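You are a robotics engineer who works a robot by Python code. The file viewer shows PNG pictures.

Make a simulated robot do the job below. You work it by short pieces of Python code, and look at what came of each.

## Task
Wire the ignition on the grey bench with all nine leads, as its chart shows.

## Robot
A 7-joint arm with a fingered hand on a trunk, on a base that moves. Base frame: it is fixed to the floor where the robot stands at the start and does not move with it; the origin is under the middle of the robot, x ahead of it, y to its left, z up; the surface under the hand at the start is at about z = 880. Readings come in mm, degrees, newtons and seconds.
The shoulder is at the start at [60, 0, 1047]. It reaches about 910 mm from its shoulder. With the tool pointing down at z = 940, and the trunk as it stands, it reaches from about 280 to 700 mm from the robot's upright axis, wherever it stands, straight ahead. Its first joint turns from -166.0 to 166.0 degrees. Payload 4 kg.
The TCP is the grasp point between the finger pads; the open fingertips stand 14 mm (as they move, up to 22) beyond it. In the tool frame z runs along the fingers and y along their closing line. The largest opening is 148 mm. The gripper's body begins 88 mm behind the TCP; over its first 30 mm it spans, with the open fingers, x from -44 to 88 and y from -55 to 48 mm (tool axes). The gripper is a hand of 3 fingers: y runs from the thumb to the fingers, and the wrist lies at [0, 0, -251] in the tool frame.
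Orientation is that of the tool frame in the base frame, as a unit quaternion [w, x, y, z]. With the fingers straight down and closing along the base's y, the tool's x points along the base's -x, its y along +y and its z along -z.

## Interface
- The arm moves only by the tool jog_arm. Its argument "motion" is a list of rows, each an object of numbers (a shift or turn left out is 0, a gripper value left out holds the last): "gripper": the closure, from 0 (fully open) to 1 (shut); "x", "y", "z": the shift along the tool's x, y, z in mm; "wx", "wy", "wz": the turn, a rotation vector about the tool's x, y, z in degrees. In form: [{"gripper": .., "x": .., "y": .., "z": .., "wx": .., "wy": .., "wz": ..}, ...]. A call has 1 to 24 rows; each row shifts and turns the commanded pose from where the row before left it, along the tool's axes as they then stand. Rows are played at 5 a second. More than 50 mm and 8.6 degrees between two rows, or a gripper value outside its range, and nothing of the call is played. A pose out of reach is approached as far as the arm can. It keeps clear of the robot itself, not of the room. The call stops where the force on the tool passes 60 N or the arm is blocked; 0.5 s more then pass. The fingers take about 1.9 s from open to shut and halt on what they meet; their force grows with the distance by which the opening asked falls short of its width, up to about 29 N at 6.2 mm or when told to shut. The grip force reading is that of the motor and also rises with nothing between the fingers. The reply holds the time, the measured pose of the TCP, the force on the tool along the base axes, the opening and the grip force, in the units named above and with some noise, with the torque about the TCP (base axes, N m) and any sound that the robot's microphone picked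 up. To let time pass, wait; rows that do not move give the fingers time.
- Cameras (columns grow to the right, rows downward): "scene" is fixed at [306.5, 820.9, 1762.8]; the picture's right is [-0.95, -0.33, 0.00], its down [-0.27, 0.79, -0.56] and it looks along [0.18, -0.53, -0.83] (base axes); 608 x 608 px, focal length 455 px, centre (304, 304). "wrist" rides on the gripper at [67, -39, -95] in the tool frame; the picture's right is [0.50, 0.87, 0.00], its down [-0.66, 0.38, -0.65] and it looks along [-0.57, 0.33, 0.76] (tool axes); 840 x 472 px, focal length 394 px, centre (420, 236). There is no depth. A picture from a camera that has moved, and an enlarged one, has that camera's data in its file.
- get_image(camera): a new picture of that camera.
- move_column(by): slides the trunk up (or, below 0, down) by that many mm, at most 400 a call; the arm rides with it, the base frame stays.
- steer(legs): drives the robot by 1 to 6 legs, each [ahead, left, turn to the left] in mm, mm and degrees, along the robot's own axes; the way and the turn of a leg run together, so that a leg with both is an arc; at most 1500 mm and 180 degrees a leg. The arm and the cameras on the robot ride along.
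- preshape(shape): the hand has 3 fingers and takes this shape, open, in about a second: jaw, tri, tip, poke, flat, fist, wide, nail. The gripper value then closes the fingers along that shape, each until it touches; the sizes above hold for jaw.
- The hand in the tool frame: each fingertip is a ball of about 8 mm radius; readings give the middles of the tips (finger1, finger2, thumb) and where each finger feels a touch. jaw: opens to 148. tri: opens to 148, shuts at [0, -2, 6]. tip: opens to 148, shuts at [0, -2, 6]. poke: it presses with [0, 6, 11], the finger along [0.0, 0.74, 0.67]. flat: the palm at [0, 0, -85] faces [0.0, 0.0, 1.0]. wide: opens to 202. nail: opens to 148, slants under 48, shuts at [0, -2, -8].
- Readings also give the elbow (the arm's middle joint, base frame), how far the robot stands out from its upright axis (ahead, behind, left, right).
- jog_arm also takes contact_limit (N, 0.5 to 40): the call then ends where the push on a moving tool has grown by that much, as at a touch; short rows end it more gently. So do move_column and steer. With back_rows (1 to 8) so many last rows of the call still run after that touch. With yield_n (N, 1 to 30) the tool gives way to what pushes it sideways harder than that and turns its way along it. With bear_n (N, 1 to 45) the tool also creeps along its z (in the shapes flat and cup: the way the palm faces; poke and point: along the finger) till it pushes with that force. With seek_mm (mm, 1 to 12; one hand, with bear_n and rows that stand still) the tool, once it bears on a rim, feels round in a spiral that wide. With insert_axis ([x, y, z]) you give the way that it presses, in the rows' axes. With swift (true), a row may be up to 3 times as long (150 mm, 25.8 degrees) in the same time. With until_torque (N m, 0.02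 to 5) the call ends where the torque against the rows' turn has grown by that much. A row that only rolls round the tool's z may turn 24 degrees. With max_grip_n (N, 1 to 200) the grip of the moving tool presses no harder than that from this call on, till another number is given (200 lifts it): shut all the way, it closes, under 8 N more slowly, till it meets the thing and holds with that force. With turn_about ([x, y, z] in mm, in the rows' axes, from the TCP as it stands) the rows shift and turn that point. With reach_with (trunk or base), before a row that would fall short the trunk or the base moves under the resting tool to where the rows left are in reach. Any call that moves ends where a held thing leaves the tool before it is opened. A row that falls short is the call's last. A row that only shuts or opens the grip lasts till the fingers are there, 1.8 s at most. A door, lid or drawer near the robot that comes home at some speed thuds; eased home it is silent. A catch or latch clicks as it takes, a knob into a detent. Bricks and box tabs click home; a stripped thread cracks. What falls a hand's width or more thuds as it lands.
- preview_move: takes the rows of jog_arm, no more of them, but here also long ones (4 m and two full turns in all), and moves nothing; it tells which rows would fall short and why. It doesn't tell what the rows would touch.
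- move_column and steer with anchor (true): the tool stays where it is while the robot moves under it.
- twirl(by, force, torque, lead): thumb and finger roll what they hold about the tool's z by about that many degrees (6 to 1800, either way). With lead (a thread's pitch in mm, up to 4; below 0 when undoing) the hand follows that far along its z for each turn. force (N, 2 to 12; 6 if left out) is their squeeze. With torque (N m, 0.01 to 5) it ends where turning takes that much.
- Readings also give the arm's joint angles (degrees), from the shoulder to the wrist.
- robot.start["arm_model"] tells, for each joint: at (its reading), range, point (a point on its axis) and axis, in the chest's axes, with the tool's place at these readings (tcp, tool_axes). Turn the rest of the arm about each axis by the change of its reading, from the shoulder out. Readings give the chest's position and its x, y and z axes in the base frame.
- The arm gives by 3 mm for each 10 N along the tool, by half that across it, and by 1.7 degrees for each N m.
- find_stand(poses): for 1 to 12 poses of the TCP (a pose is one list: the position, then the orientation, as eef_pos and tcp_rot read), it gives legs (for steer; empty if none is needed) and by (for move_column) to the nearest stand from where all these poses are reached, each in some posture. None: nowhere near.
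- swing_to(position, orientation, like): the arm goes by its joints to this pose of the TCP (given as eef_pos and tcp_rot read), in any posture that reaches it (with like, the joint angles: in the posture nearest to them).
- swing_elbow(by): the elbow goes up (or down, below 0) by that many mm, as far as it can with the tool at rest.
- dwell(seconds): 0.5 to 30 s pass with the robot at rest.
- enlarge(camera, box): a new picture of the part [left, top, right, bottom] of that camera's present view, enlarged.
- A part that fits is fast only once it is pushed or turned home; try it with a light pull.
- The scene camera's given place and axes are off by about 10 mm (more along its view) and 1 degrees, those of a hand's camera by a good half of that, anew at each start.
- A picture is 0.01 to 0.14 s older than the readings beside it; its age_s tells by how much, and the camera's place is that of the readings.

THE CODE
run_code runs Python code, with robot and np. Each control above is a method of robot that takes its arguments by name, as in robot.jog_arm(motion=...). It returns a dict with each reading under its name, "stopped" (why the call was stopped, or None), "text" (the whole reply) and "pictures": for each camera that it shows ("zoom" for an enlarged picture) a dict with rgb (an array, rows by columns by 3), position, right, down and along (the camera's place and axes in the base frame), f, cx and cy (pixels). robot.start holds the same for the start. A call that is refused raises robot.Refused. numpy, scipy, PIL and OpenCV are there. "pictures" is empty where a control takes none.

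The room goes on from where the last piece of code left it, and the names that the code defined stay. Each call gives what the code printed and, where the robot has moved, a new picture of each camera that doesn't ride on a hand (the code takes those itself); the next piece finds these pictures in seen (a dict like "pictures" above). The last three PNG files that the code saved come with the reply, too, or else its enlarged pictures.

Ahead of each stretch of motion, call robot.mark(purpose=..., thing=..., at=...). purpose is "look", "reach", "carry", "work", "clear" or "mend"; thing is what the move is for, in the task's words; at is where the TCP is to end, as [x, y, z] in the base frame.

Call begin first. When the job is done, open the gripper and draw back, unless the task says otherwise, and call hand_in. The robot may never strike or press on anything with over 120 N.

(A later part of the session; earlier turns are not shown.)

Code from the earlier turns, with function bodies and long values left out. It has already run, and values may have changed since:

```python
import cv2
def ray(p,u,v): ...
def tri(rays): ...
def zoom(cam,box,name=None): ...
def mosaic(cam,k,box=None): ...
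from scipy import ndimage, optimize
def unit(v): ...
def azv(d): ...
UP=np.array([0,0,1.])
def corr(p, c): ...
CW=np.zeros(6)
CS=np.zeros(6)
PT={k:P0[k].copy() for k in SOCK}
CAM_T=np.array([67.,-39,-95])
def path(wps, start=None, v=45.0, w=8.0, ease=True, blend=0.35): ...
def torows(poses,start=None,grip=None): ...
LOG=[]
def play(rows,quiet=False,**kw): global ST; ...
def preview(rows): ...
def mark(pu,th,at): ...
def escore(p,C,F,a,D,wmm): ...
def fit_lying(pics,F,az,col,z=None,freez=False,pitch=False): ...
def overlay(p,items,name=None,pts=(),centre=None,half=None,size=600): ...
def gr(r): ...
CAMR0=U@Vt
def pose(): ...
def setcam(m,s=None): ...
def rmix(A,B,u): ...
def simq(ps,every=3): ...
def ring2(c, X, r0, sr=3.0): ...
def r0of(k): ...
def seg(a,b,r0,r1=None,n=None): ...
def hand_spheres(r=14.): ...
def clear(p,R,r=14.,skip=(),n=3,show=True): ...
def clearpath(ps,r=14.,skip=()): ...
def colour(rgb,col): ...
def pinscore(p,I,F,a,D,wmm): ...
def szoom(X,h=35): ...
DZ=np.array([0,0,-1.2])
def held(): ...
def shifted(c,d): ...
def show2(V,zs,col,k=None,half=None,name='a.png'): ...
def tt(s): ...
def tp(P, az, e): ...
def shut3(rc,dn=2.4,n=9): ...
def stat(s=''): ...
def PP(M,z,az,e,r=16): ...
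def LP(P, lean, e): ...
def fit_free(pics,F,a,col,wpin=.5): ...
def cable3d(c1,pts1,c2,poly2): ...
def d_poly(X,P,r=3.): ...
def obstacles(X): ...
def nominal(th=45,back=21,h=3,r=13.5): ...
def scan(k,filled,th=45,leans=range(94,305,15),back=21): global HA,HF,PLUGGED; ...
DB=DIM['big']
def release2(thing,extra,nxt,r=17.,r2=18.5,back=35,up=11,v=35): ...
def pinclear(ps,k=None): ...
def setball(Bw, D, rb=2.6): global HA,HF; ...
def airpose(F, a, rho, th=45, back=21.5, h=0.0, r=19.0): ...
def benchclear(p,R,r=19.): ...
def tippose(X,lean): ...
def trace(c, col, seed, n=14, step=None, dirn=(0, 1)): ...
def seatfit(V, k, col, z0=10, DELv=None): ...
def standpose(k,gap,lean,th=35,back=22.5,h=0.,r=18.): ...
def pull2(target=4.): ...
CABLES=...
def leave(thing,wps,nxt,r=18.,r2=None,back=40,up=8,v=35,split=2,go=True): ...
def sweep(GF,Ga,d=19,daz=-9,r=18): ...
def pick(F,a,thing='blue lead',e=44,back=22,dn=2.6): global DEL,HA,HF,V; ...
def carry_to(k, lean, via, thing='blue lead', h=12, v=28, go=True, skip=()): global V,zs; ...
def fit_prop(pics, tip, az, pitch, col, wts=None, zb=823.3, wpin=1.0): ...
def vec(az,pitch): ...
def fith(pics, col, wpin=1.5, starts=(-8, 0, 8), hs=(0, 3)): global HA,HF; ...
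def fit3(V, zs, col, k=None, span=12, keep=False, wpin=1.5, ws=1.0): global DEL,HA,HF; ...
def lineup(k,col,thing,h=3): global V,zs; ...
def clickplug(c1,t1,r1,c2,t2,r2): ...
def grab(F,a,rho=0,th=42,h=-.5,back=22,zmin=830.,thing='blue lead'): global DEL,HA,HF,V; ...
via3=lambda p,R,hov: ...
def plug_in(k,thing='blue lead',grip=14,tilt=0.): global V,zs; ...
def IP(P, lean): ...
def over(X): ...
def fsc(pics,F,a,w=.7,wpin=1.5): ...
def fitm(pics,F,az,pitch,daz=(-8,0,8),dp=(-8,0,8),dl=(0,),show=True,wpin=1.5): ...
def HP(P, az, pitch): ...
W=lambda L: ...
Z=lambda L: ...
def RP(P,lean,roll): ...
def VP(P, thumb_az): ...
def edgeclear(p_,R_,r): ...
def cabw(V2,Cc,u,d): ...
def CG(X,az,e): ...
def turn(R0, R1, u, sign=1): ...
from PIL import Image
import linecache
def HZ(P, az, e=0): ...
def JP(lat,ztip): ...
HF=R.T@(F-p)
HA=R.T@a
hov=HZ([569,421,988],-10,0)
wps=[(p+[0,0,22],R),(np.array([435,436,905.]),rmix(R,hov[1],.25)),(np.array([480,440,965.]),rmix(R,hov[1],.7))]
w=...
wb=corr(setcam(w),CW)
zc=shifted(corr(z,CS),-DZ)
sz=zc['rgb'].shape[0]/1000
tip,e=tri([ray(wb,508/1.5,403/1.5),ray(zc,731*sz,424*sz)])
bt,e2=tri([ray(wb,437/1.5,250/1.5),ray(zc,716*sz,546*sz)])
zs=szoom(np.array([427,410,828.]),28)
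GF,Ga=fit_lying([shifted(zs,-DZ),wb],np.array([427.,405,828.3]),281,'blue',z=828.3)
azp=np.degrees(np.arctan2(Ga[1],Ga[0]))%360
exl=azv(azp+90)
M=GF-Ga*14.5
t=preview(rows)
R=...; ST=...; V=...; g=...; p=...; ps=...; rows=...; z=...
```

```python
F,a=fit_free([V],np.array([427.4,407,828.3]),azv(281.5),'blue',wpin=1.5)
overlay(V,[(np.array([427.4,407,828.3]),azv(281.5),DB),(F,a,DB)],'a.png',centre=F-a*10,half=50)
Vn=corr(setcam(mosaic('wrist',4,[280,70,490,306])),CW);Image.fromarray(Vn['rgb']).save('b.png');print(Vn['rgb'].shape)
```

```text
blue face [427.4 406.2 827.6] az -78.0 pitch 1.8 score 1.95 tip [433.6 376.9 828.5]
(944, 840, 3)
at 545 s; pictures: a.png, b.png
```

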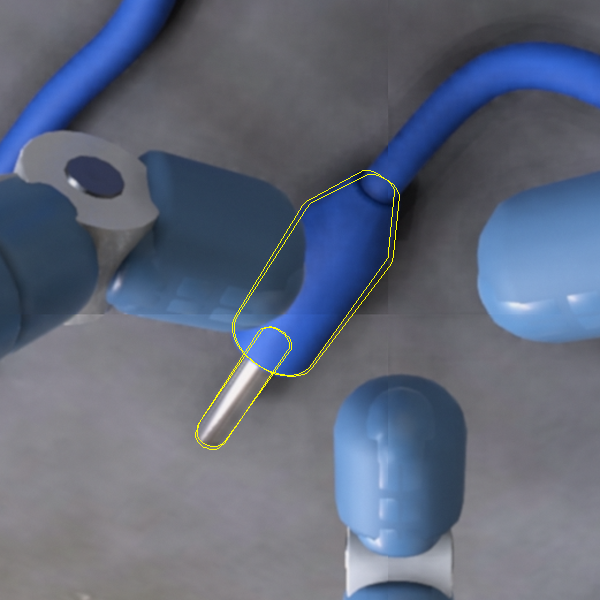

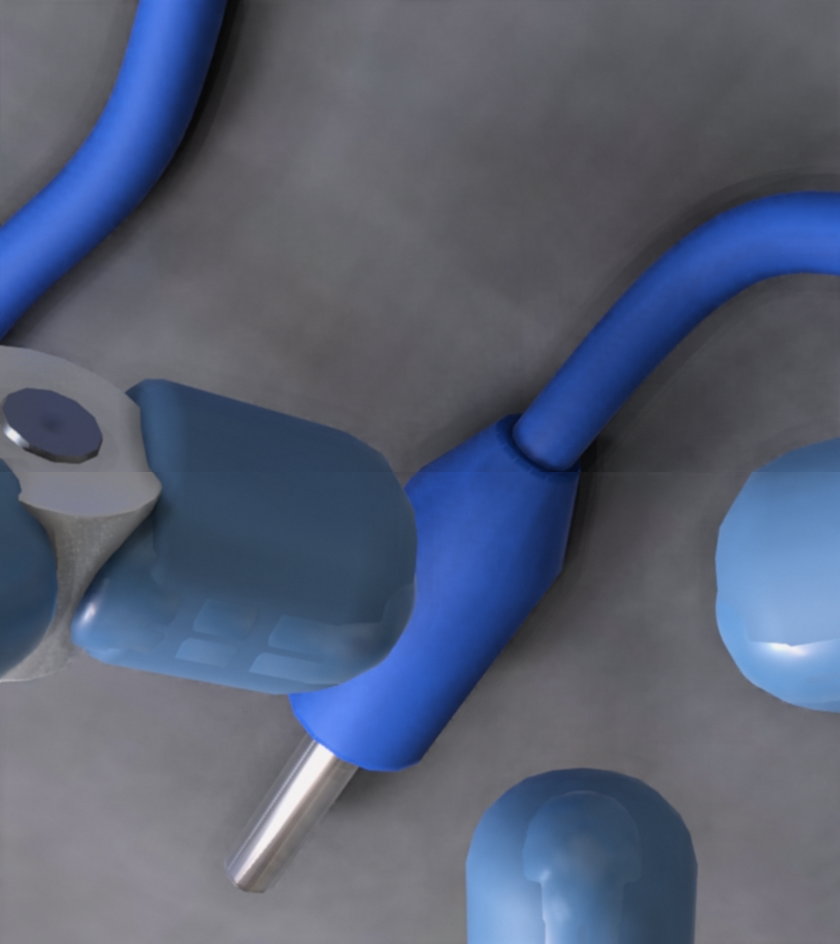

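```python
GF,Ga=np.array([427.5,406.3,828.3]),azv(282);azp=282.;exl=azv(azp+90);M=GF-Ga*15
def NP(z): return VP(np.r_[(M+exl*6.8)[:2],z],azp-90)
ps=path([NP(836),NP(826)],v=6,blend=.3)+[NP(z) for z in(824.5,823,821.5,820,818.5)]
mark('reach','blue lead',NP(821.5)[0]);play(torows(ps,grip=.785),quiet=True,contact_limit=3);stat('down')
V=corr(setcam(mosaic('wrist',4,[280,70,490,306])),CW);p,R=pose();print(p,ST['eef_pos'])
overlay(V,[(GF,Ga,DB)],'a.png',centre=GF-Ga*10,half=45);0
```

```text
down 548.0 [[21.5, 12.2, -7.7], [-20.8, 11.5, -7.3], [-0.5, -23.5, -7.6]] [None, [-15.9, 11.5, 0.2], [0.9, -24.2, 0.0]] w 31.9 gf 0.1 F [-0.4, 0.5, 1.7] Tz [827.3 827.  827.3] stopped in row 11: the force on the tool changed by as much as was asked; the commanded pose now lies on the row's line, as far along as the tool got 
[430.8 422.3 819.7] [431.3, 421.8, 819.2]
at 548 s; pictures: scene, a.png
```

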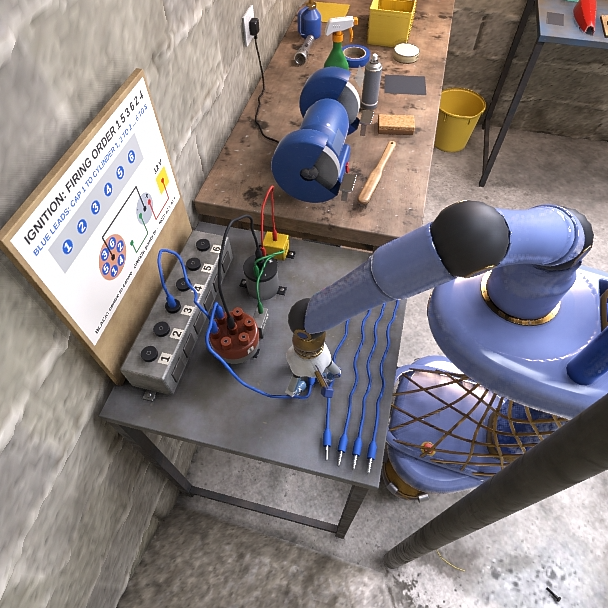

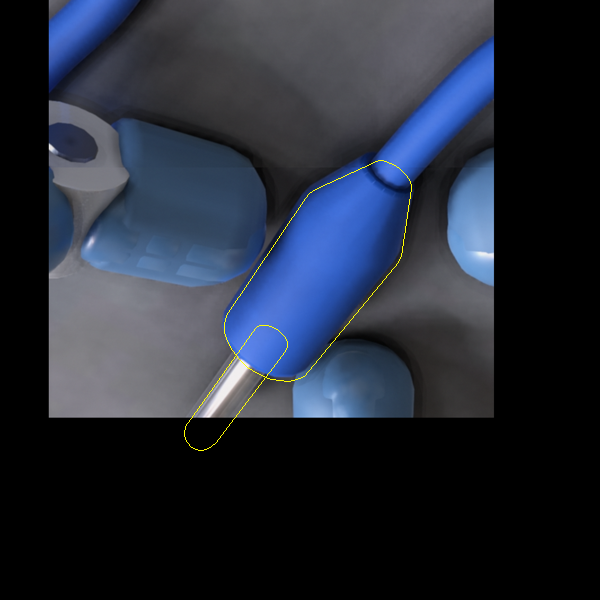

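```python
mark('reach','blue lead',pose()[0])
play([dict(gripper=1.),dict(),dict()],quiet=True,max_grip_n=5,bear_n=3);stat('shut');print(ST['text'][:900])
V=corr(setcam(mosaic('wrist',4,[280,118,490,354])),CW);p,R=pose();print(p,ST['eef_pos'])
F,a=fit_free([V],GF,Ga,'blue',wpin=1.5);overlay(V,[(F,a,DB)],'a.png',centre=F-a*5,half=45);HF=R.T@(F-p);HA=R.T@a;print(HF,HA.round(3).tolist())
```

```text
shut 549.5 [[14.5, 8.5, -8.8], [-13.0, 8.9, -9.7], [0.3, -18.2, -9.1]] [[12.2, 3.8, -8.6], [-12.8, 2.2, -8.4], [0.1, -13.0, -7.4]] w 20.0 gf 3.1 F [-0.9, 0.7, 0.3] Tz [827.5 828.4 827.8]  
clock: 549.5
eef_pos: [431.4, 420.9, 818.7]
tcp_rot: [0.0, 0.631, 0.776, -0.001]
force: [-0.9, 0.7, 0.3]
mean force: [-0.02, -0.2, 2.18]
moment: [-0.03, 0.02, 0.02]
gripper_width: 20.0
finger_force: 3.1
shape: nail
fingertips: [[14.5, 8.5, -8.8], [-13.0, 8.9, -9.7], [0.3, -18.2, -9.1]]
touch: [[12.2, 3.8, -8.6], [-12.8, 2.2, -8.4], [0.1, -13.0, -7.4]]
joint angles: [-55.1, 53.2, -28.1, 104.0, 42.4, 33.9, -11.7]
elbow: [228.5, 397.3, 1319.5]
joints allow a turn about the tool's z of: [200.0, -240.0]
trunk travel left (down, up): [-582.0, 8.0]
robot x, y, heading: [-11.3, 168.2, -0.2]
stands out: [495.0, 298.0, 341.0, 289.0]
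chest position: [-11.9, 172.2, 1147.0]
chest axes: [[1.0, -0.0032, 0.0], [0.0032, 1.0, -0.0001], [0.0, 0.0001, 1.0]]
[430.7 422.1 818.7] [431.4, 420.9, 818.7]
blue face [428.9 406.  827.7] az -79.7 pitch 1.0 score 2.18 tip [434.3 376.5 828.2]
[-15.4  -5.   -8.9] [-1.0, -0.024, -0.016]
at 550 s; pictures: scene, a.png
```

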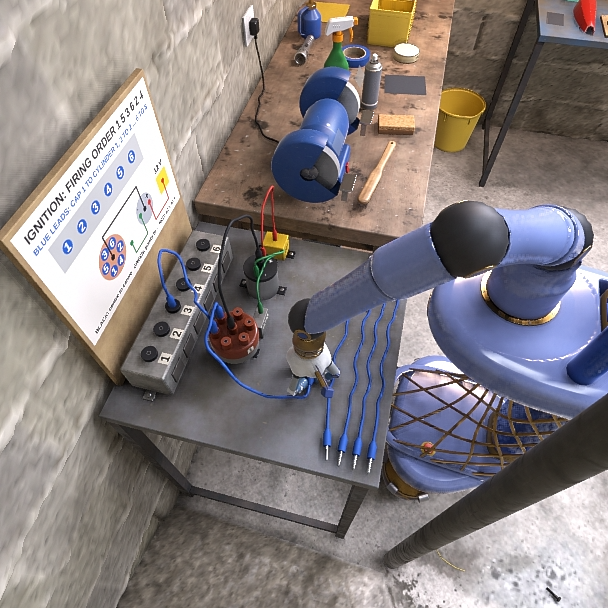

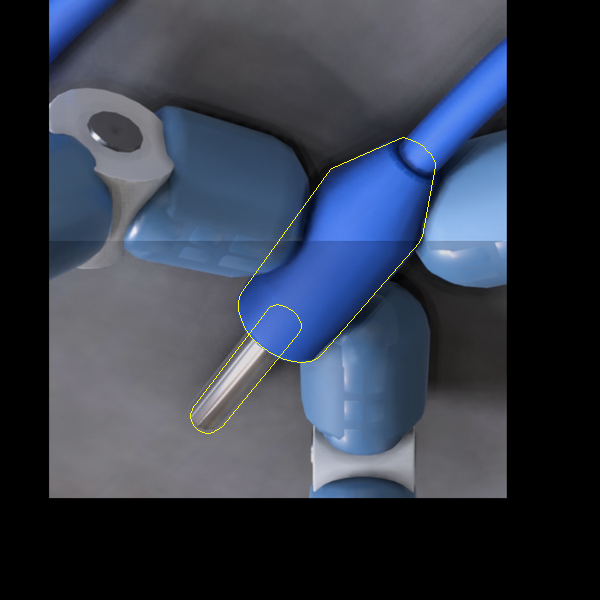

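```python
p,R=pose();mark('carry','blue lead',p+[0,0,22])
play(torows([(p+[0,0,z_],R) for z_ in(6,14,22)])+[dict()],quiet=True,max_grip_n=6);stat('up')
def wn2(): return corr(setcam(mosaic('wrist',4,[280,118,490,354])),CW)
V=wn2();p,R=pose();stat()
F,a=fit_free([V],p+R@HF,R@HA,'blue',wpin=1.5);overlay(V,[(F,a,DB)],'a.png',centre=F-a*5,half=45);print(R.T@(F-p),(R.T@a).round(3).tolist())
```

```text
up 550.6 [[14.2, 8.5, -8.2], [-13.0, 8.9, -9.7], [0.3, -18.2, -9.1]] [[11.9, 2.1, -8.6], [-13.2, 3.8, -9.0], [-0.2, -12.5, -9.1]] w 18.1 gf 3.9 F [-0.4, 0.9, -0.7] Tz [849.4 851.  850.3]  
 550.6 [[14.2, 8.5, -8.2], [-13.0, 8.9, -9.7], [0.3, -18.2, -9.1]] [[11.9, 2.1, -8.6], [-13.2, 3.8, -9.0], [-0.2, -12.5, -9.1]] w 18.1 gf 3.9 F [-0.4, 0.9, -0.7] Tz [849.4 851.  850.3]  
blue face [428.4 407.1 850. ] az -76.9 pitch 0.3 score 2.26 tip [435.2 377.9 850.1]
[-14.9  -4.5  -8.7] [-1.0, 0.023, -0.003]
at 551 s; pictures: scene, a.png
```

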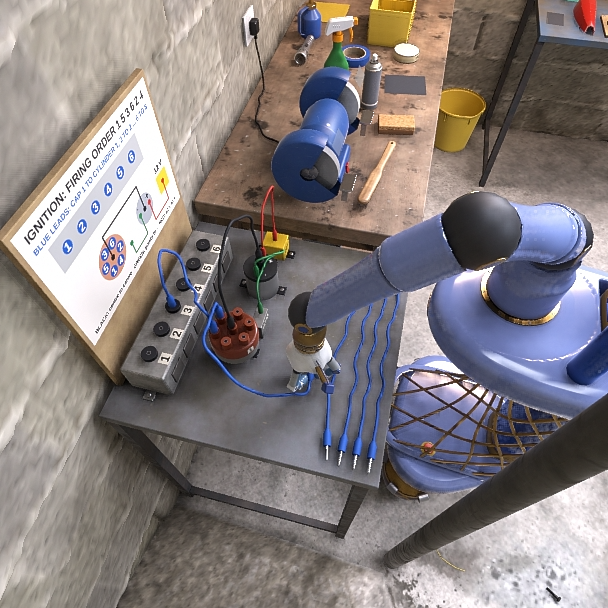

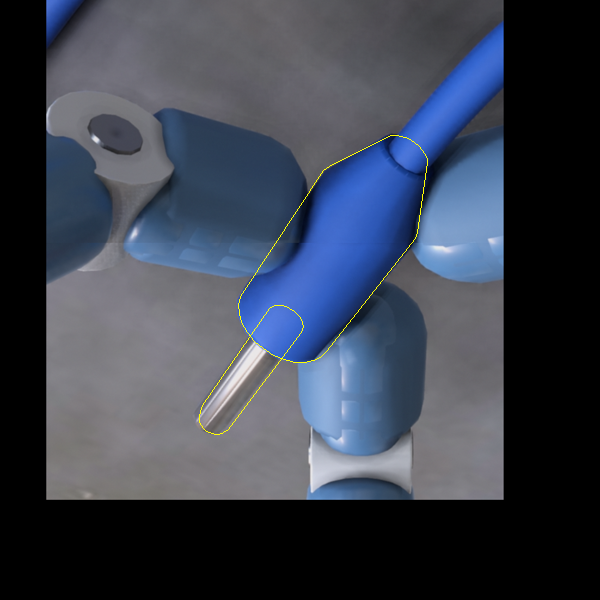

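```python
HF=R.T@(F-p);HA=R.T@a;DEL=DZ.copy()
hand_spheres0=globals().get('hand_spheres0',hand_spheres);SHAPE='nail'
def hand_spheres(r=14.):
    if SHAPE!='nail': return hand_spheres0(r)
    S=[];N=[]
    for nm,ang in(('thumb',-90),('f1',30),('f2',150)):
        e=azv(ang);P=lambda rr,z:e*rr+UP*z
        dj=P(r+22,-11);kn=P(.3*r+48,-45)
        for part,L in(('tip',seg(P(r,-9),dj,8.,10)),('mid',seg(dj,kn,10,11)),('prox',seg(kn,P(36,-85),11,10)),('palm',seg(P(34,-100),P(16,-128),16))):
            S+=L;N+=[nm+'-'+part]*len(L)
    for nm,L in(('palm',seg([0,0,-118],[0,0,-130],32)),('flange',seg([0,0,-140],[0,0,-180],31)),('wrist',seg([0,0,-190],[0,0,-251],36,46)),('cam',seg(CAM_T-CAMR0[:,2]*8,CAM_T-CAMR0[:,2]*20,18,n=2)),('camarm',seg([35,-20,-110],[70,-41,-108],7))):
        S+=L;N+=[nm]*len(L)
    return np.array([s[0] for s in S]),np.array([s[1] for s in S]),np.array(N)
def NH(k,face,az):  # level hand, the plug's face that high over socket k
    R_=HZ([0,0,0],az)[1];return PT[k]+UP*face-DEL-R_@HF,R_
CABLES.pop('blue6',None)
for k,azs in(('cap1',(-50,-40,-26,-10)),('cap4',(0,10,20,34))):
    for az in azs:
        print(k,az,end=' ');clear(*NH(k,15,az),r=18,n=5)
```

```text
cap1 -50 [(1.0, 'tcap1', 'f2-tip'), (5.4, 'cap', 'f2-mid'), (12.2, 'tcap4', 'f2-tip'), (19.3, 'plug capc', 'thumb-tip'), (21.0, 'tcap5', 'thumb-mid')]
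cap1 -40 [(1.0, 'tcap1', 'f2-tip'), (4.8, 'cap', 'f2-mid'), (7.9, 'tcap4', 'f2-tip'), (21.2, 'tcap5', 'thumb-tip'), (21.7, 'plug capc', 'thumb-tip')]
cap1 -26 [(1.0, 'tcap1', 'f2-tip'), (2.0, 'tcap4', 'f2-tip'), (3.1, 'cap', 'f2-mid'), (22.8, 'tcap5', 'thumb-tip'), (24.2, 'tcapc', 'f2-tip')]
cap1 -10 [(-4.1, 'tcap4', 'f2-tip'), (1.0, 'tcap1', 'f2-tip'), (1.7, 'cap', 'f2-mid'), (19.4, 'tcapc', 'f2-tip'), (21.0, 'plug capc', 'f2-tip')]
cap4 0 [(1.0, 'tcap4', 'f2-tip'), (6.2, 'cap', 'f2-mid'), (16.2, 'plug capc', 'thumb-tip'), (16.2, 'tcap2', 'f2-tip'), (20.8, 'tcap1', 'thumb-mid')]
cap4 10 [(1.0, 'tcap4', 'f2-tip'), (5.4, 'cap', 'f2-mid'), (12.1, 'tcap2', 'f2-tip'), (19.3, 'plug capc', 'thumb-tip'), (21.0, 'tcap1', 'thumb-mid')]
cap4 20 [(1.0, 'tcap4', 'f2-tip'), (4.8, 'cap', 'f2-mid'), (7.8, 'tcap2', 'f2-tip'), (17.5, 'plug pts', 'f2-mid'), (18.7, 'cable green', 'f2-mid')]
cap4 34 [(1.0, 'tcap4', 'f2-tip'), (1.9, 'tcap2', 'f2-tip'), (3.1, 'cap', 'f2-mid'), (7.8, 'plug pts', 'f2-mid'), (9.0, 'cable green', 'f2-mid')]
at 551 s; pictures: none, as the robot has not moved
```

```python
p,R=pose();hov=NH('cap4',42,10)
wps=[(p+[12,0,35],rmix(R,hov[1],.12)),(np.array([485,410,945.]),rmix(R,hov[1],.6))]
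ps=path(wps,v=18,w=5.5);ps2=path([(hov[0]+[-35,0,8],rmix(R,hov[1],.95)),hov],start=wps[-1],v=18,w=5.5);simq(ps+ps2,3);clearpath(ps+ps2,17);pinclear(ps+ps2);rows=torows(ps);t=preview(torows(ps+ps2))
if 'every row' in t:
    mark('carry','blue lead',hov[0]);play(rows,quiet=True,max_grip_n=7);stat('half')
    V=wn2();p,R=pose();F,a=fit_free([V],p+R@HF,R@HA,'blue',wpin=1.5);overlay(V,[(F,a,DB)],'a.png',centre=F-a*5,half=45);print(R.T@(F-p),(R.T@a).round(3).tolist())
    w=robot.get_image(camera='wrist')['pictures']['wrist'];Image.fromarray(w['rgb']).resize((1260,708),Image.LANCZOS).save('b.png')
    z=zoom('scene',[160,270,370,480]);Image.fromarray(z['rgb']).resize((1000,1000),Image.LANCZOS).save('c.png');print(ST['joint angles'])
```

```text
[432.  422.7 847.7] [-55.  48. -29. 107.  42.  34. -11.] 0.0 elbow [ 217.6  387.  1346.5] wrist [ 426.2  415.2 1098.5] cam [379.6 478.9 943.3]
[445.  421.7 881.3] [-46.  38. -20. 117.  57.  20. -22.] 0.0 elbow [ 221.1  331.9 1390.5] wrist [ 402.5  371.2 1123.5] cam [388.5 468.4 979.6]
[457.  418.2 900.4] [-42.  34. -18. 126. 112.  19. -70.] 0.0 elbow [ 217.8  309.5 1406. ] wrist [ 373.5  333.8 1121.6] cam [394.8 455.9 999.1]
[469.  414.7 919.5] [-51.  36. -29. 134. 142.  35. -86.] 0.0 elbow [ 202.7  334.2 1401.1] wrist [ 343.2  308.4 1109. ] cam [ 399.7  444.6 1016.2]
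[481.  411.2 938.6] [-53.  39. -30. 139. 160.  51. -90.] 0.0 elbow [ 203.8  350.9 1388.9] wrist [ 315.1  296.6 1088.1] cam [ 404.   435.1 1031. ]
[489.  408.2 947.7] [-71.  52. -49. 140. 164.  63. -71.] 0.0 elbow [ 164.2  427.2 1337.2] wrist [ 305.2  294.8 1075.6] cam [ 408.1  430.  1037.2]
[513.2 397.5 964.2] [-101.  118.  -88.  139.  164.   71.   17.] 36.7 elbow [ 27.  470.3 988.1] wrist [ 299.7  296.  1048.5] cam [ 425.   417.  1047.1]
[537.3 386.8 980.6] [-105.  118.  -87.  135.  164.   52.   29.] 54.6 elbow [  8.2 468.  987.5] wrist [ 302.2  308.9 1021.4] cam [ 442.5  406.3 1055.9]
[570.9 380.2 986.4] [-104.  118.  -86.  127.  164.   35.   40.] 63.8 elbow [ 14.1 468.5 987.1] wrist [325.2 329.7 993.5] cam [ 471.5  401.5 1054.9]
[587.1 380.2 982.7] [-101.  118.  -86.  123.  164.   30.   42.] 66.3 elbow [ 25.4 469.7 987.2] wrist [340.  336.6 982.7] cam [ 486.8  402.1 1049.7]
clearance [80, 81, 82, 82, 81, 79, 78, 76, 75, 74, 73, 72, 71, 70, 70, 68, 64, 60, 54, 49, 45, 41, 38, 33, 24, 19, 17]
[(16.9, 'tcap4', 'f2-mid'), (22.8, 'tcap2', 'f2-tip'), (25.2, 'cable black', 'thumb-tip')]
pin clearance [117, 116, 114, 112, 109, 106, 103, 100, 97, 94, 91, 89, 87, 85, 85, 81, 75, 69, 62, 55, 50, 43, 36, 27, 15, 11, 10]
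preview: every row is in reach
fingertips at the last pose, as now bent (base frame): [[582.0, 370.0, 996.0], [581.0, 370.0, 969.0], [577.0, 396.0, 982.0]]
half 554.1 [[12.5, 6.8, -9.2], [-13.6, 6.4, -8.7], [0.3, -18.2, -9.1]] [[9.9, -0.1, -9.7], [-13.9, 1.4, -8.7], [0.9, -13.2, -8.3]] w 18.2 gf 6.7 F [0.3, -0.1, -0.7] Tz [962.5 941.8 944.9]  
blue face [472.6 400.2 936. ] az -110.6 pitch -50.4 score 2.16 tip [465.9 382.4 912.9]
[-16.1  -5.7  -8.9] [-1.0, -0.005, -0.016]
[-58.7, 42.4, -35.4, 139.7, 163.4, 57.6, -84.8]
at 559 s; pictures: scene, a.png, b.png, c.png
```

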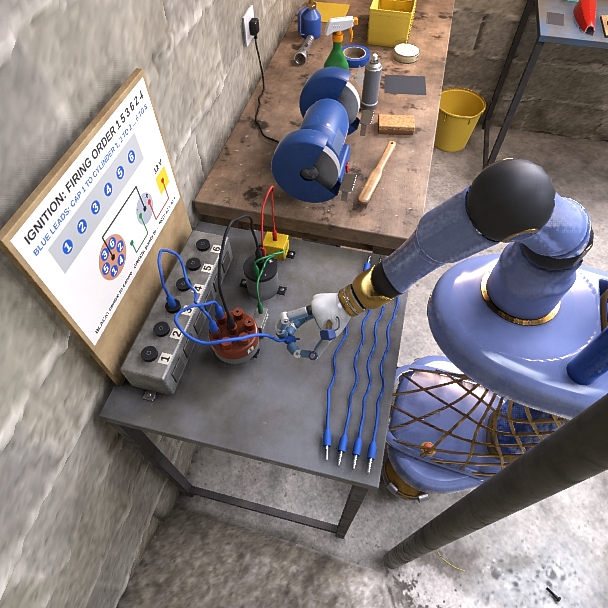

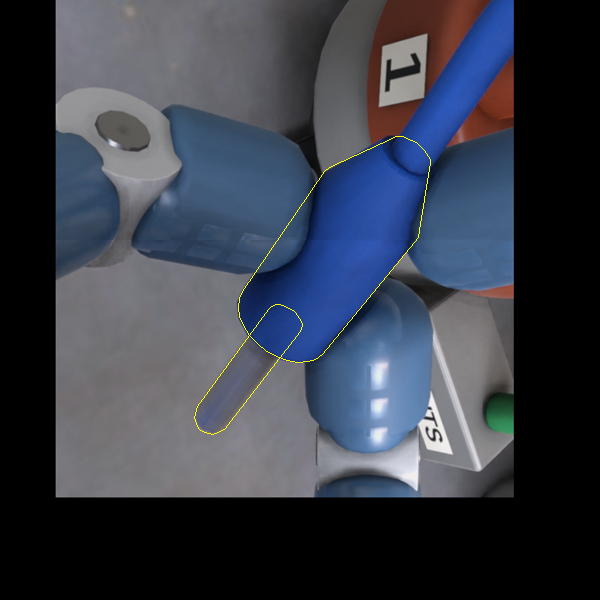

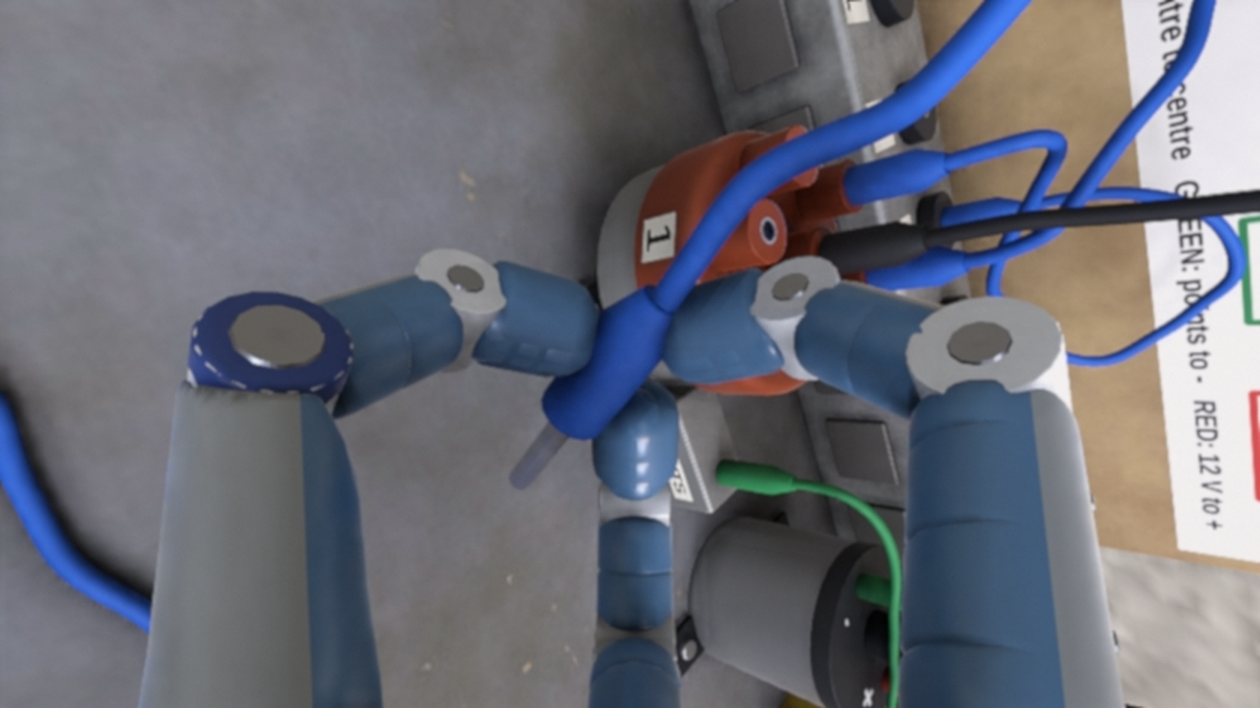

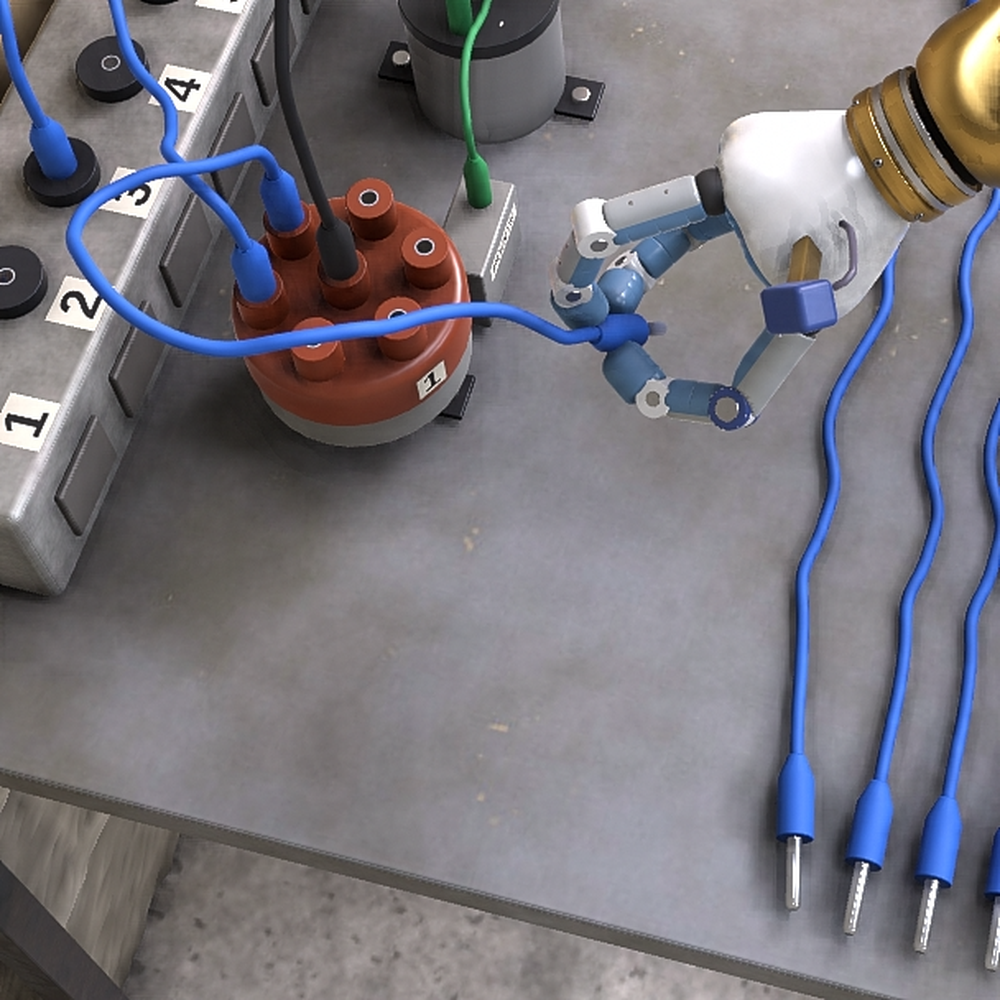

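```python
HF=R.T@(F-p);HA=R.T@a;p,R=pose()
for k,az in(('cap4',10),('cap4',0),('cap4',-10),('cap1',-30),('cap1',-45)):
    hov=NH(k,42,az);ps=path([(hov[0]+[-35,0,8],rmix(R,hov[1],.9)),hov,NH(k,14,az)],v=18,w=5.5);print(k,az,len(ps));preview(torows(ps));simq(ps,6)
```

```text
cap4 10 14
preview: would fall short: row 2, 3, 4, 5, 6, 7, 8, 9, 10, 11, 12, 13 (row 2: joint 5 at its end (1 is at the shoulder); short by 5.0 mm and 3.0 degrees; another posture of the arm reaches the last pose; with reach_with the robot looks for a place from which the rows are in reach)
fingertips at the last pose, as now bent (base frame): [[579.0, 369.0, 966.0], [579.0, 368.0, 945.0], [577.0, 394.0, 955.0]]
[490.  408.3 948.3] [-66.  48. -44. 140. 164.  62. -76.] 0.0 elbow [ 178.4  407.7 1352.7] wrist [ 307.3  293.6 1076.6] cam [ 409.3  429.5 1038.1]
[536.1 386.7 980.4] [-105.  118.  -87.  136.  164.   53.   29.] 54.7 elbow [  8.  467.9 987.7] wrist [ 301.4  307.8 1022. ] cam [ 441.3  405.9 1055.9]
[587.5 379.  960.8] [-102.  118.  -84.  121.  164.   27.   42.] 74.0 elbow [ 22.  468.6 986.1] wrist [340.3 335.4 960.8] cam [ 487.2  400.9 1027.8]
[587.5 379.  955.9] [-102.  118.  -84.  121.  164.   27.   43.] 75.6 elbow [ 21.2 468.4 985.8] wrist [340.3 335.4 955.9] cam [ 487.2  400.9 1022.9]
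cap4 0 15
preview: would fall short: row 2, 3, 4, 5, 6, 7, 8, 9, 10, 11, 12, 13, 14 (row 2: joint 5 at its end (1 is at the shoulder); short by 5.0 mm and 3.0 degrees; another posture of the arm reaches the last pose; with reach_with the robot looks for a place from which the rows are in reach)
fingertips at the last pose, as now bent (base frame): [[577.0, 369.0, 966.0], [577.0, 368.0, 945.0], [579.0, 394.0, 955.0]]
[489.5 408.4 948. ] [-69.  50. -47. 140. 164.  62. -73.] 0.0 elbow [ 169.7  418.6 1345.1] wrist [ 306.2  295.2 1076.9] cam [ 408.9  430.4 1037.7]
[530.1 388.1 976.7] [-108.  118.  -84.  135.  164.   47.   28.] 36.3 elbow [ -7.8 464.4 986. ] wrist [ 291.5  328.  1026.1] cam [ 438.5  417.6 1052.7]
[586.7 377.4 972.6] [-103.  118.  -82.  119.  164.   16.   44.] 38.1 elbow [ 15.7 467.2 984.7] wrist [335.7 377.4 972.6] cam [ 491.7  416.4 1039.6]
[586.7 377.4 955.9] [-104.  118.  -80.  117.  164.   13.   45.] 43.2 elbow [ 14.4 466.6 983.8] wrist [335.7 377.4 955.9] cam [ 491.7  416.4 1022.9]
cap4 -10 16
preview: would fall short: row 2, 3, 4, 5, 6, 7, 8, 9, 10, 11, 12, 13, 14, 15 (row 2: joint 5 at its end (1 is at the shoulder); short by 4.0 mm and 3.0 degrees; another posture of the arm reaches the last pose; with reach_with the robot looks for a place from which the rows are in reach)
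fingertips at the last pose, as now bent (base frame): [[576.0, 369.0, 966.0], [574.0, 369.0, 945.0], [581.0, 394.0, 955.0]]
[489.1 408.5 947.8] [-71.  51. -49. 140. 164.  62. -71.] 0.0 elbow [ 163.   426.4 1339.2] wrist [ 305.4  296.6 1077.1] cam [ 408.6  431.2 1037.4]
[525.  389.4 973.6] [-110.  118.  -82.  135.  164.   43.   28.] 21.2 elbow [-19.2 461.2 984.7] wrist [ 284.4  344.8 1029.2] cam [ 436.6  427.  1049.7]
[579.2 375.9 985. ] [-104.  118.  -80.  117.  164.    7.   45.] 2.4 elbow [  9.9 465.9 983.5] wrist [331.4 415.8 986.8] cam [ 492.2  430.1 1052.2]
[585.5 375.9 955.9] [-103.  118.  -77.  112.  164.    2.   46.] 9.8 elbow [ 16.3 465.9 982.3] wrist [338.3 419.5 955.9] cam [ 498.7  430.8 1022.9]
cap1 -30 18
preview: would fall short: row 2, 3, 4, 8, 9, 10, 11, 12, 13, 14, 15, 16, 17, 18 (row 2: joint 5 at its end (1 is at the shoulder); short by 4.0 mm and 4.0 degrees; another posture of the arm reaches the last pose; with reach_with the robot looks for a place from which the rows are in reach)
fingertips at the last pose, as now bent (base frame): [[569.0, 409.0, 966.0], [568.0, 408.0, 945.0], [582.0, 430.0, 955.0]]
[488.4 410.1 947.4] [-75.  54. -52. 140. 164.  62. -67.] 0.1 elbow [ 150.3  439.8 1327.8] wrist [ 304.   300.1 1077.4] cam [ 408.   433.8 1036.9]
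[515.6 410.8 968.9] [-114.  114.  -78.  132.  162.   33.   25.] 0.0 elbow [ -40.9  465.7 1004.4] wrist [ 274.   390.  1033.5] cam [ 432.9  460.5 1044.5]
[543.2 411.5 990.1] [-105.  100.  -73.  108.  163.  -18.   29.] 0.0 elbow [  -5.6  499.7 1081. ] wrist [ 309.7  502.8 1001.4] cam [ 473.7  486.4 1057.9]
[579.8 411.6 955.9] [-94. 102. -71.  90. 164. -35.  34.] 0.0 elbow [  58.6  500.5 1066. ] wrist [362.5 537.1 955.9] cam [ 517.1  492.8 1022.9]
cap1 -45 21
preview: would fall short: row 6, 7, 8, 9, 10, 11, 12, 13, 14, 15, 16, 17, 18, 19, 20, 21 (row 6: the arm would meet the robot's body; short by 5.0 mm and 5.0 degrees; another posture of the arm reaches the last pose; with reach_with the robot looks for a place from which the rows are in reach)
fingertips at the last pose, as now bent (base frame): [[566.0, 411.0, 966.0], [566.0, 410.0, 944.0], [585.0, 428.0, 955.0]]
[487.9 410.1 947.1] [-75.  53. -51. 140. 164.  62. -68.] 0.0 elbow [ 150.9  437.9 1330.1] wrist [ 303.8  300.6 1078. ] cam [ 407.7  434.2 1036.6]
[509.3 410.3 964.7] [-114.  111.  -78.  133.  158.   33.   23.] 0.0 elbow [ -44.9  471.9 1020.7] wrist [ 270.1  393.6 1039.1] cam [ 429.4  464.1 1040.6]
[530.6 410.5 982.3] [-106.   95.  -70.  110.  158.  -19.   26.] 0.0 elbow [ -10.2  503.1 1107. ] wrist [ 299.3  504.8 1007.4] cam [ 467.7  491.  1050.1]
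[577.3 410.6 973. ] [-85.  96. -68.  74. 164. -58.  28.] 0.0 elbow [ 113.   500.9 1099.5] wrist [399.8 588.1 973. ] cam [ 537.7  505.4 1040. ]
[577.3 410.6 955.9] [-84.  97. -67.  72. 164. -59.  29.] 0.0 elbow [ 117.2  498.5 1089.9] wrist [399.8 588.1 955.9] cam [ 537.7  505.4 1022.9]
at 566 s; pictures: scene
```

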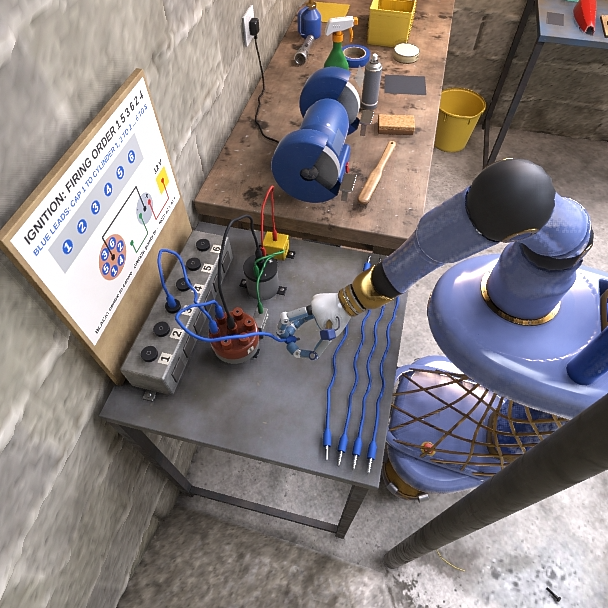

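```python
p,R=pose()
def pv(ps):
    rows=torows(ps)
    import io,contextlib
    with contextlib.redirect_stdout(io.StringIO()): t=preview(rows)
    return t.split('\n')[0][:170]
for az in(24,30,36):
    hov=NH('cap4',42,az);ps=path([(hov[0]+[-35,-10,8],rmix(R,hov[1],.9)),hov,NH('cap4',14,az)],v=18,w=5.5);print(az,len(ps),pv(ps));simq(ps,5)
    clear(*NH('cap4',16,az),r=18,n=5)
```

```text
24 12 would fall short: row 2, 3, 4, 5, 6, 7, 8, 9, 10, 11 (row 2: joint 5 at its end (1 is at the shoulder); short by 5.0 mm and 2.0 degrees; another posture of the arm reache
[491.  407.3 949. ] [-60.  45. -38. 140. 164.  62. -82.] 0.0 elbow [ 196.2  383.8 1366.2] wrist [ 309.2  289.7 1076.1] cam [ 410.1  426.9 1039. ]
[539.9 379.1 982.7] [  30.   67.   48.  136.  162.   74. -143.] 0.0 elbow [ 340.1   37.9 1254.2] wrist [ 320.3  263.7 1020.7] cam [ 443.5  380.9 1058.5]
[588.2 381.5 961.2] [  27.   79.   46.  123.  153.   79. -137.] 0.0 elbow [ 359.4   44.5 1186.4] wrist [358.9 279.4 961.2] cam [ 485.6  378.5 1028.2]
[588.2 381.5 955.9] [  27.   80.   46.  123.  152.   79. -137.] 0.0 elbow [ 360.2   45.4 1181.9] wrist [358.9 279.4 955.9] cam [ 485.6  378.5 1022.9]
[(3.3, 'tcap4', 'f2-tip'), (5.8, 'tcap2', 'f2-tip'), (6.6, 'cap', 'f2-mid'), (14.2, 'plug pts', 'f2-mid'), (15.6, 'cable green', 'f2-mid')]
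30 12 would fall short: row 3 (row 3: joint 5 at its end (1 is at the shoulder); short by 5.0 mm and 3.0 degrees; another posture of the arm reaches the last pose; with reach_w
[491.1 407.3 949. ] [-57.  43. -35. 140. 164.  61. -84.] 0.0 elbow [ 203.3  372.9 1371.6] wrist [ 310.3  288.4 1076.2] cam [ 410.2  426.2 1039.2]
[540.8 379.6 983.2] [  -4.   49.   11.  135.  161.   82. -105.] 0.0 elbow [ 323.7  198.8 1342.3] wrist [ 330.5  247.8 1020.7] cam [ 444.8  373.4 1059.3]
[588.3 382.6 961.1] [  -3.   61.   12.  122.  159.   89. -101.] 0.0 elbow [ 358.8  194.7 1280.2] wrist [371.  257.1 961.1] cam [ 486.6  368.8 1028.1]
[588.3 382.6 955.9] [  -3.   62.   12.  122.  159.   89. -101.] 0.0 elbow [ 360.9  195.2 1275.2] wrist [371.  257.1 955.9] cam [ 486.6  368.8 1022.9]
[(3.1, 'tcap2', 'f2-tip'), (3.3, 'tcap4', 'f2-tip'), (5.8, 'cap', 'f2-mid'), (9.8, 'plug pts', 'f2-mid'), (11.1, 'cable green', 'f2-mid')]
36 12 every row is in reach
[491.1 407.3 949.1] [-57.  43. -35. 140. 163.  61. -84.] 0.0 elbow [ 204.4  371.9 1371.7] wrist [ 311.4  287.1 1076.5] cam [ 410.3  425.6 1039.4]
[541.3 380.2 983.6] [-40.  54. -29. 134. 163.  92. -74.] 0.0 elbow [ 281.6  346.6 1319.8] wrist [ 341.9  232.4 1021.1] cam [ 446.5  366.2 1060. ]
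[588.3 383.7 961. ] [-28.  62. -18. 121. 164.  96. -76.] 0.0 elbow [ 330.9  309.1 1273.5] wrist [385.3 236.1 961. ] cam [ 488.6  359.4 1028. ]
[588.3 383.7 955.9] [-27.  63. -17. 120. 164.  96. -76.] 0.0 elbow [ 333.4  308.  1269. ] wrist [385.3 236.1 955.9] cam [ 488.6  359.4 1022.9]
[(0.4, 'tcap2', 'f2-tip'), (3.3, 'tcap4', 'f2-tip'), (5.1, 'cap', 'f2-mid'), (5.6, 'plug pts', 'f2-mid'), (7.0, 'cable green', 'f2-mid')]
at 568 s; pictures: scene
```

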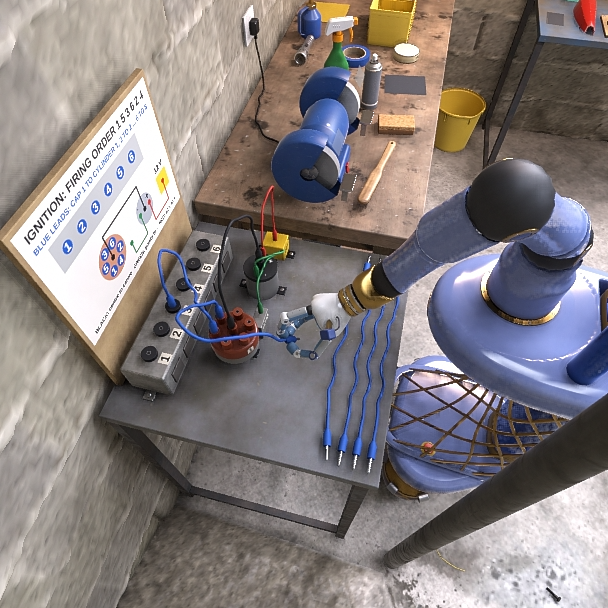

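```python
p,R=pose();hov=NH('cap4',40,30);R36=NH('cap4',42,40)[1]
ps=path([(hov[0]+[-42,-2,6],rmix(R,R36,.8)),hov],v=15,w=5);t=pv(ps+[NH('cap4',25,30),NH('cap4',14,30)]);print(t);simq(ps,3);clearpath(ps,17);pinclear(ps)
if 'every row' in t:
    mark('carry','blue lead',hov[0]);play(torows(ps),quiet=True);stat('hover');print(ST['joint angles'])
    V=wn2();zs=szoom(held()[0]-[0,0,10],25);show2(V,zs,'blue','cap4')
    z=zoom('scene',[160,270,370,480]);Image.fromarray(z['rgb']).resize((1000,1000),Image.LANCZOS).save('c.png')
```

```text
every row is in reach
[490.7 407.8 948.8] [-57.  43. -35. 140. 163.  61. -84.] 0.0 elbow [ 204.1  371.4 1372.3] wrist [ 311.9  287.2 1077.1] cam [ 410.   426.  1039.4]
[518.4 394.3 968.3] [-46.  49. -33. 137. 159.  79. -79.] 0.0 elbow [ 250.8  356.8 1346. ] wrist [ 331.1  248.5 1049.8] cam [ 430.4  391.5 1053.6]
[547.3 382.  985.6] [-38.  55. -29. 132. 160.  93. -73.] 0.0 elbow [ 290.1  338.8 1315.7] wrist [ 353.3  225.8 1017.2] cam [ 452.5  362.2 1060.8]
[584.1 382.4 982.5] [-16.  55.  -2. 125. 164.  90. -89.] 0.0 elbow [ 334.4  253.6 1308.9] wrist [369.  253.1 985.3] cam [ 482.9  367.7 1050.2]
[588.3 382.6 981.9] [-13.  56.   2. 124. 164.  90. -92.] 0.0 elbow [ 339.8  240.2 1305.3] wrist [371.  257.1 981.9] cam [ 486.6  368.8 1048.9]
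clearance [66, 60, 52, 46, 40, 36, 32, 26, 20, 18, 17]
[(16.9, 'tcap2', 'f2-tip'), (16.9, 'tcap4', 'f2-mid'), (19.3, 'cable green', 'f2-mid')]
pin clearance [81, 73, 65, 58, 51, 44, 34, 22, 11, 9, 8]
hover 570.8 [[9.9, 6.4, -11.3], [-9.6, 8.7, -9.6], [0.4, -17.0, -8.3]] [[8.3, 2.5, -9.8], [-10.0, 3.3, -9.1], [-0.6, -12.4, -8.0]] w 15.9 gf 7.0 F [-0.1, 0.6, 0.0] Tz [991.3 971.8 981.6]  
[-12.3, 56.0, 2.8, 124.3, 164.1, 89.6, -92.7]
at 571 s; pictures: scene, a.png, c.png
```

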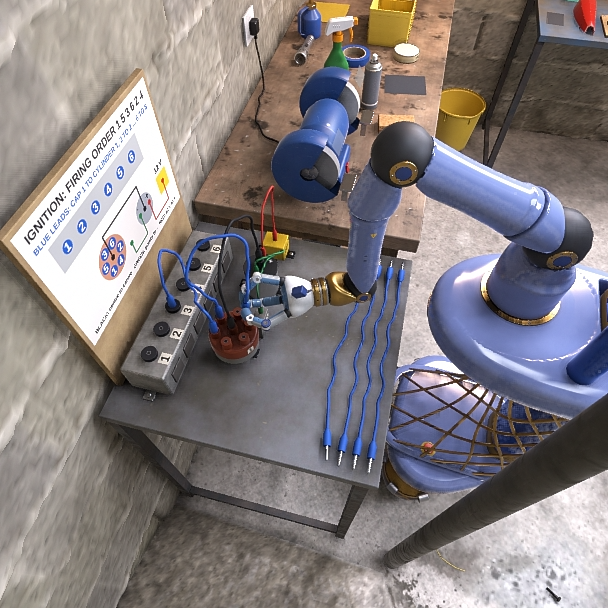

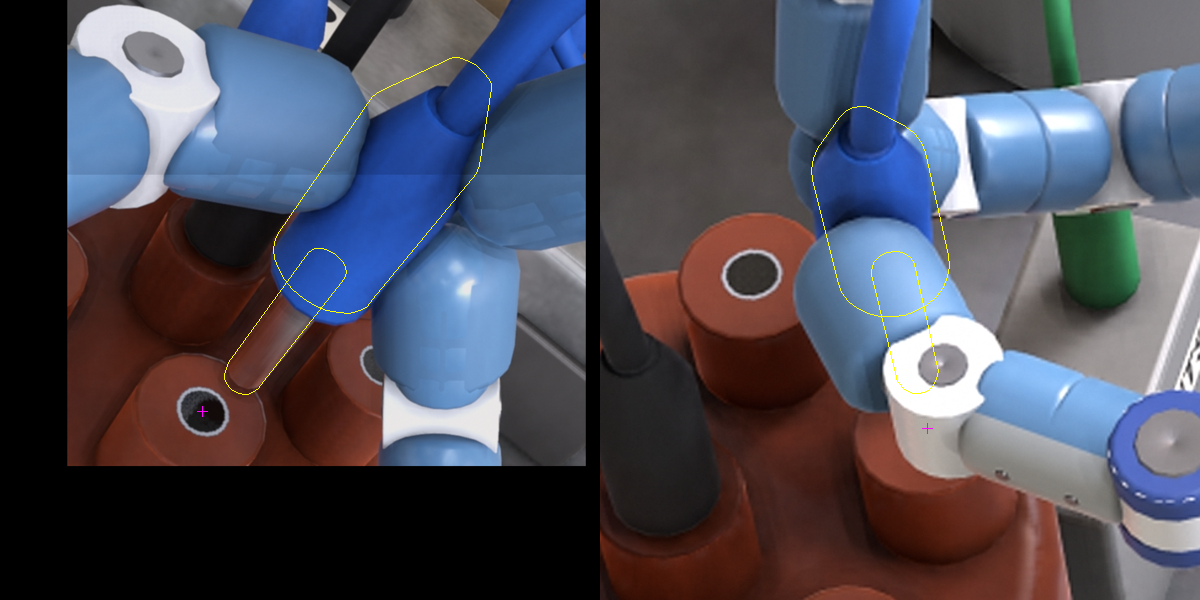

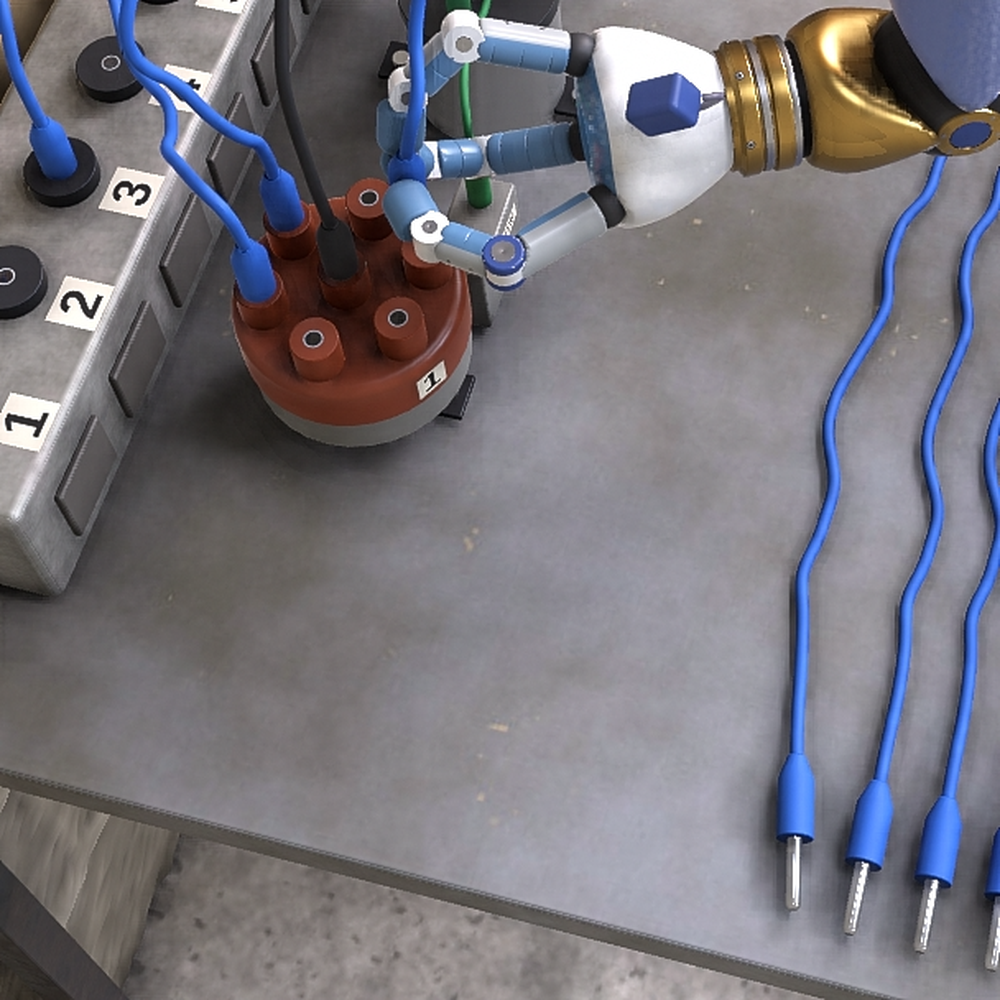

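```python
def fitN(V,zs,k=None,wpin=1.5,ws=.6,span=6):
    # plug held across the nails; the pads give a prior for its depth
    global HF,HA,DEL
    D=DB;p,R=pose();pics=[V]+([zs] if zs is not None else [])
    Cs=[colour(q['rgb'],'blue') for q in pics];Is=[cv2.GaussianBlur(q['rgb'],(0,0),1.).astype(np.float32) for q in pics]
    d0=DZ.copy();rd=unit(p-V['position'])
    if k:
        X,s=ring2(V,PT[k]-d0,r0of(k),4.);print(k,'ring',round(s,2),X+d0-PT[k])
        if s>.55: rd=unit(X-V['position']);e=PT[k]-X-d0;d0=d0+e-rd*(e@rd)
    T=np.array(ST['fingertips']);y0=(T[2,1]+T[:2,1].mean())/2+.2;z0=T[:,2].mean()
    C0=HF-HA*(HF[0]/HA[0]);L0=(HF-C0)@HA;a0=HA.copy()
    def get(x):
        a=unit(a0+np.radians([0,x[3],x[4]]));C=C0+[0,x[0],x[1]];return C+a*(L0+x[2]),a,C
    def parts(x,w):
        F,a,C=get(x);Fw,aw=p+R@F,R@a;out=[]
        for i,(q,Cc,I) in enumerate(zip(pics,Cs,Is)):
            G=Fw+(d0+rd*x[5] if i else 0);ww=max(w,.7) if i else w
            out.append(ws*escore(q,Cc,G,aw,D,ww)*2 if i else escore(q,Cc,G,aw,D,ww)*2+wpin*pinscore(q,I,G,aw,D,min(ww,1.8)))
        return out,.02*(C[1]-y0)**2+.004*(C[2]-z0)**2+.03*x[5]**2
    def cost(x,w): o,pr=parts(x,w);return pr-sum(o)
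    res=[]
    for u,v,l in[(0,0,0),(0,0,3),(span,0,1.5),(-span,0,1.5),(0,span,1.5),(0,-span,1.5)]:
        x=np.array([0,0,l,u,v,0.])
        for w in(2,1.,.5):
            s=optimize.minimize(cost,x,args=(w,),method='Nelder-Mead',options=dict(initial_simplex=np.r_[[x],x+np.diag([.5,.7,.7,1.5,1.5,.6])*w],xatol=.05,fatol=3e-4,maxfev=250));x=s.x
        res.append((s.fun,x))
    res.sort(key=lambda t:t[0]);f,x=res[0];HF,HA,C=get(x);DEL=d0+rd*x[5];F,a=held();tip=F+a*30
    print('fit',[(round(float(-t[0]),2),t[1].round(1).tolist()) for t in res[:3]]);print('HF',HF,'HA',HA.round(3).tolist(),'C',C,'DEL',DEL,'| tip',tip-PT[k] if k else tip,'tilt',np.degrees(a[:2]).round(1).tolist())
fitN(V,zs,'cap4');show2(V,zs,'blue','cap4')
z=zoom('scene',[150,210,310,370]);Image.fromarray(z['rgb']).resize((1000,1000),Image.LANCZOS).save('c.png')
w=robot.get_image(camera='wrist')['pictures']['wrist'];Image.fromarray(w['rgb']).resize((1260,708),Image.LANCZOS).save('b.png')
```

```text
cap4 ring 0.94 [0.1 0.  0. ]
fit [(2.39, [1.4, 0.7, 4.0, -0.0, 3.0, 0.2]), (2.39, [1.4, 0.8, 4.1, 0.0, 3.0, 0.0]), (2.39, [1.3, 0.6, 3.8, 0.0, 3.0, 0.3])]
HF [-20.1  -4.4  -7.2] HA [-0.999, -0.005, 0.036] C [ 0.  -4.3 -7.9] DEL [ 0.   0.  -1.4] | tip [ 4.3 -1.1  5.2] tilt [1.8, 0.9]
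at 571 s; pictures: a.png, c.png, b.png
```

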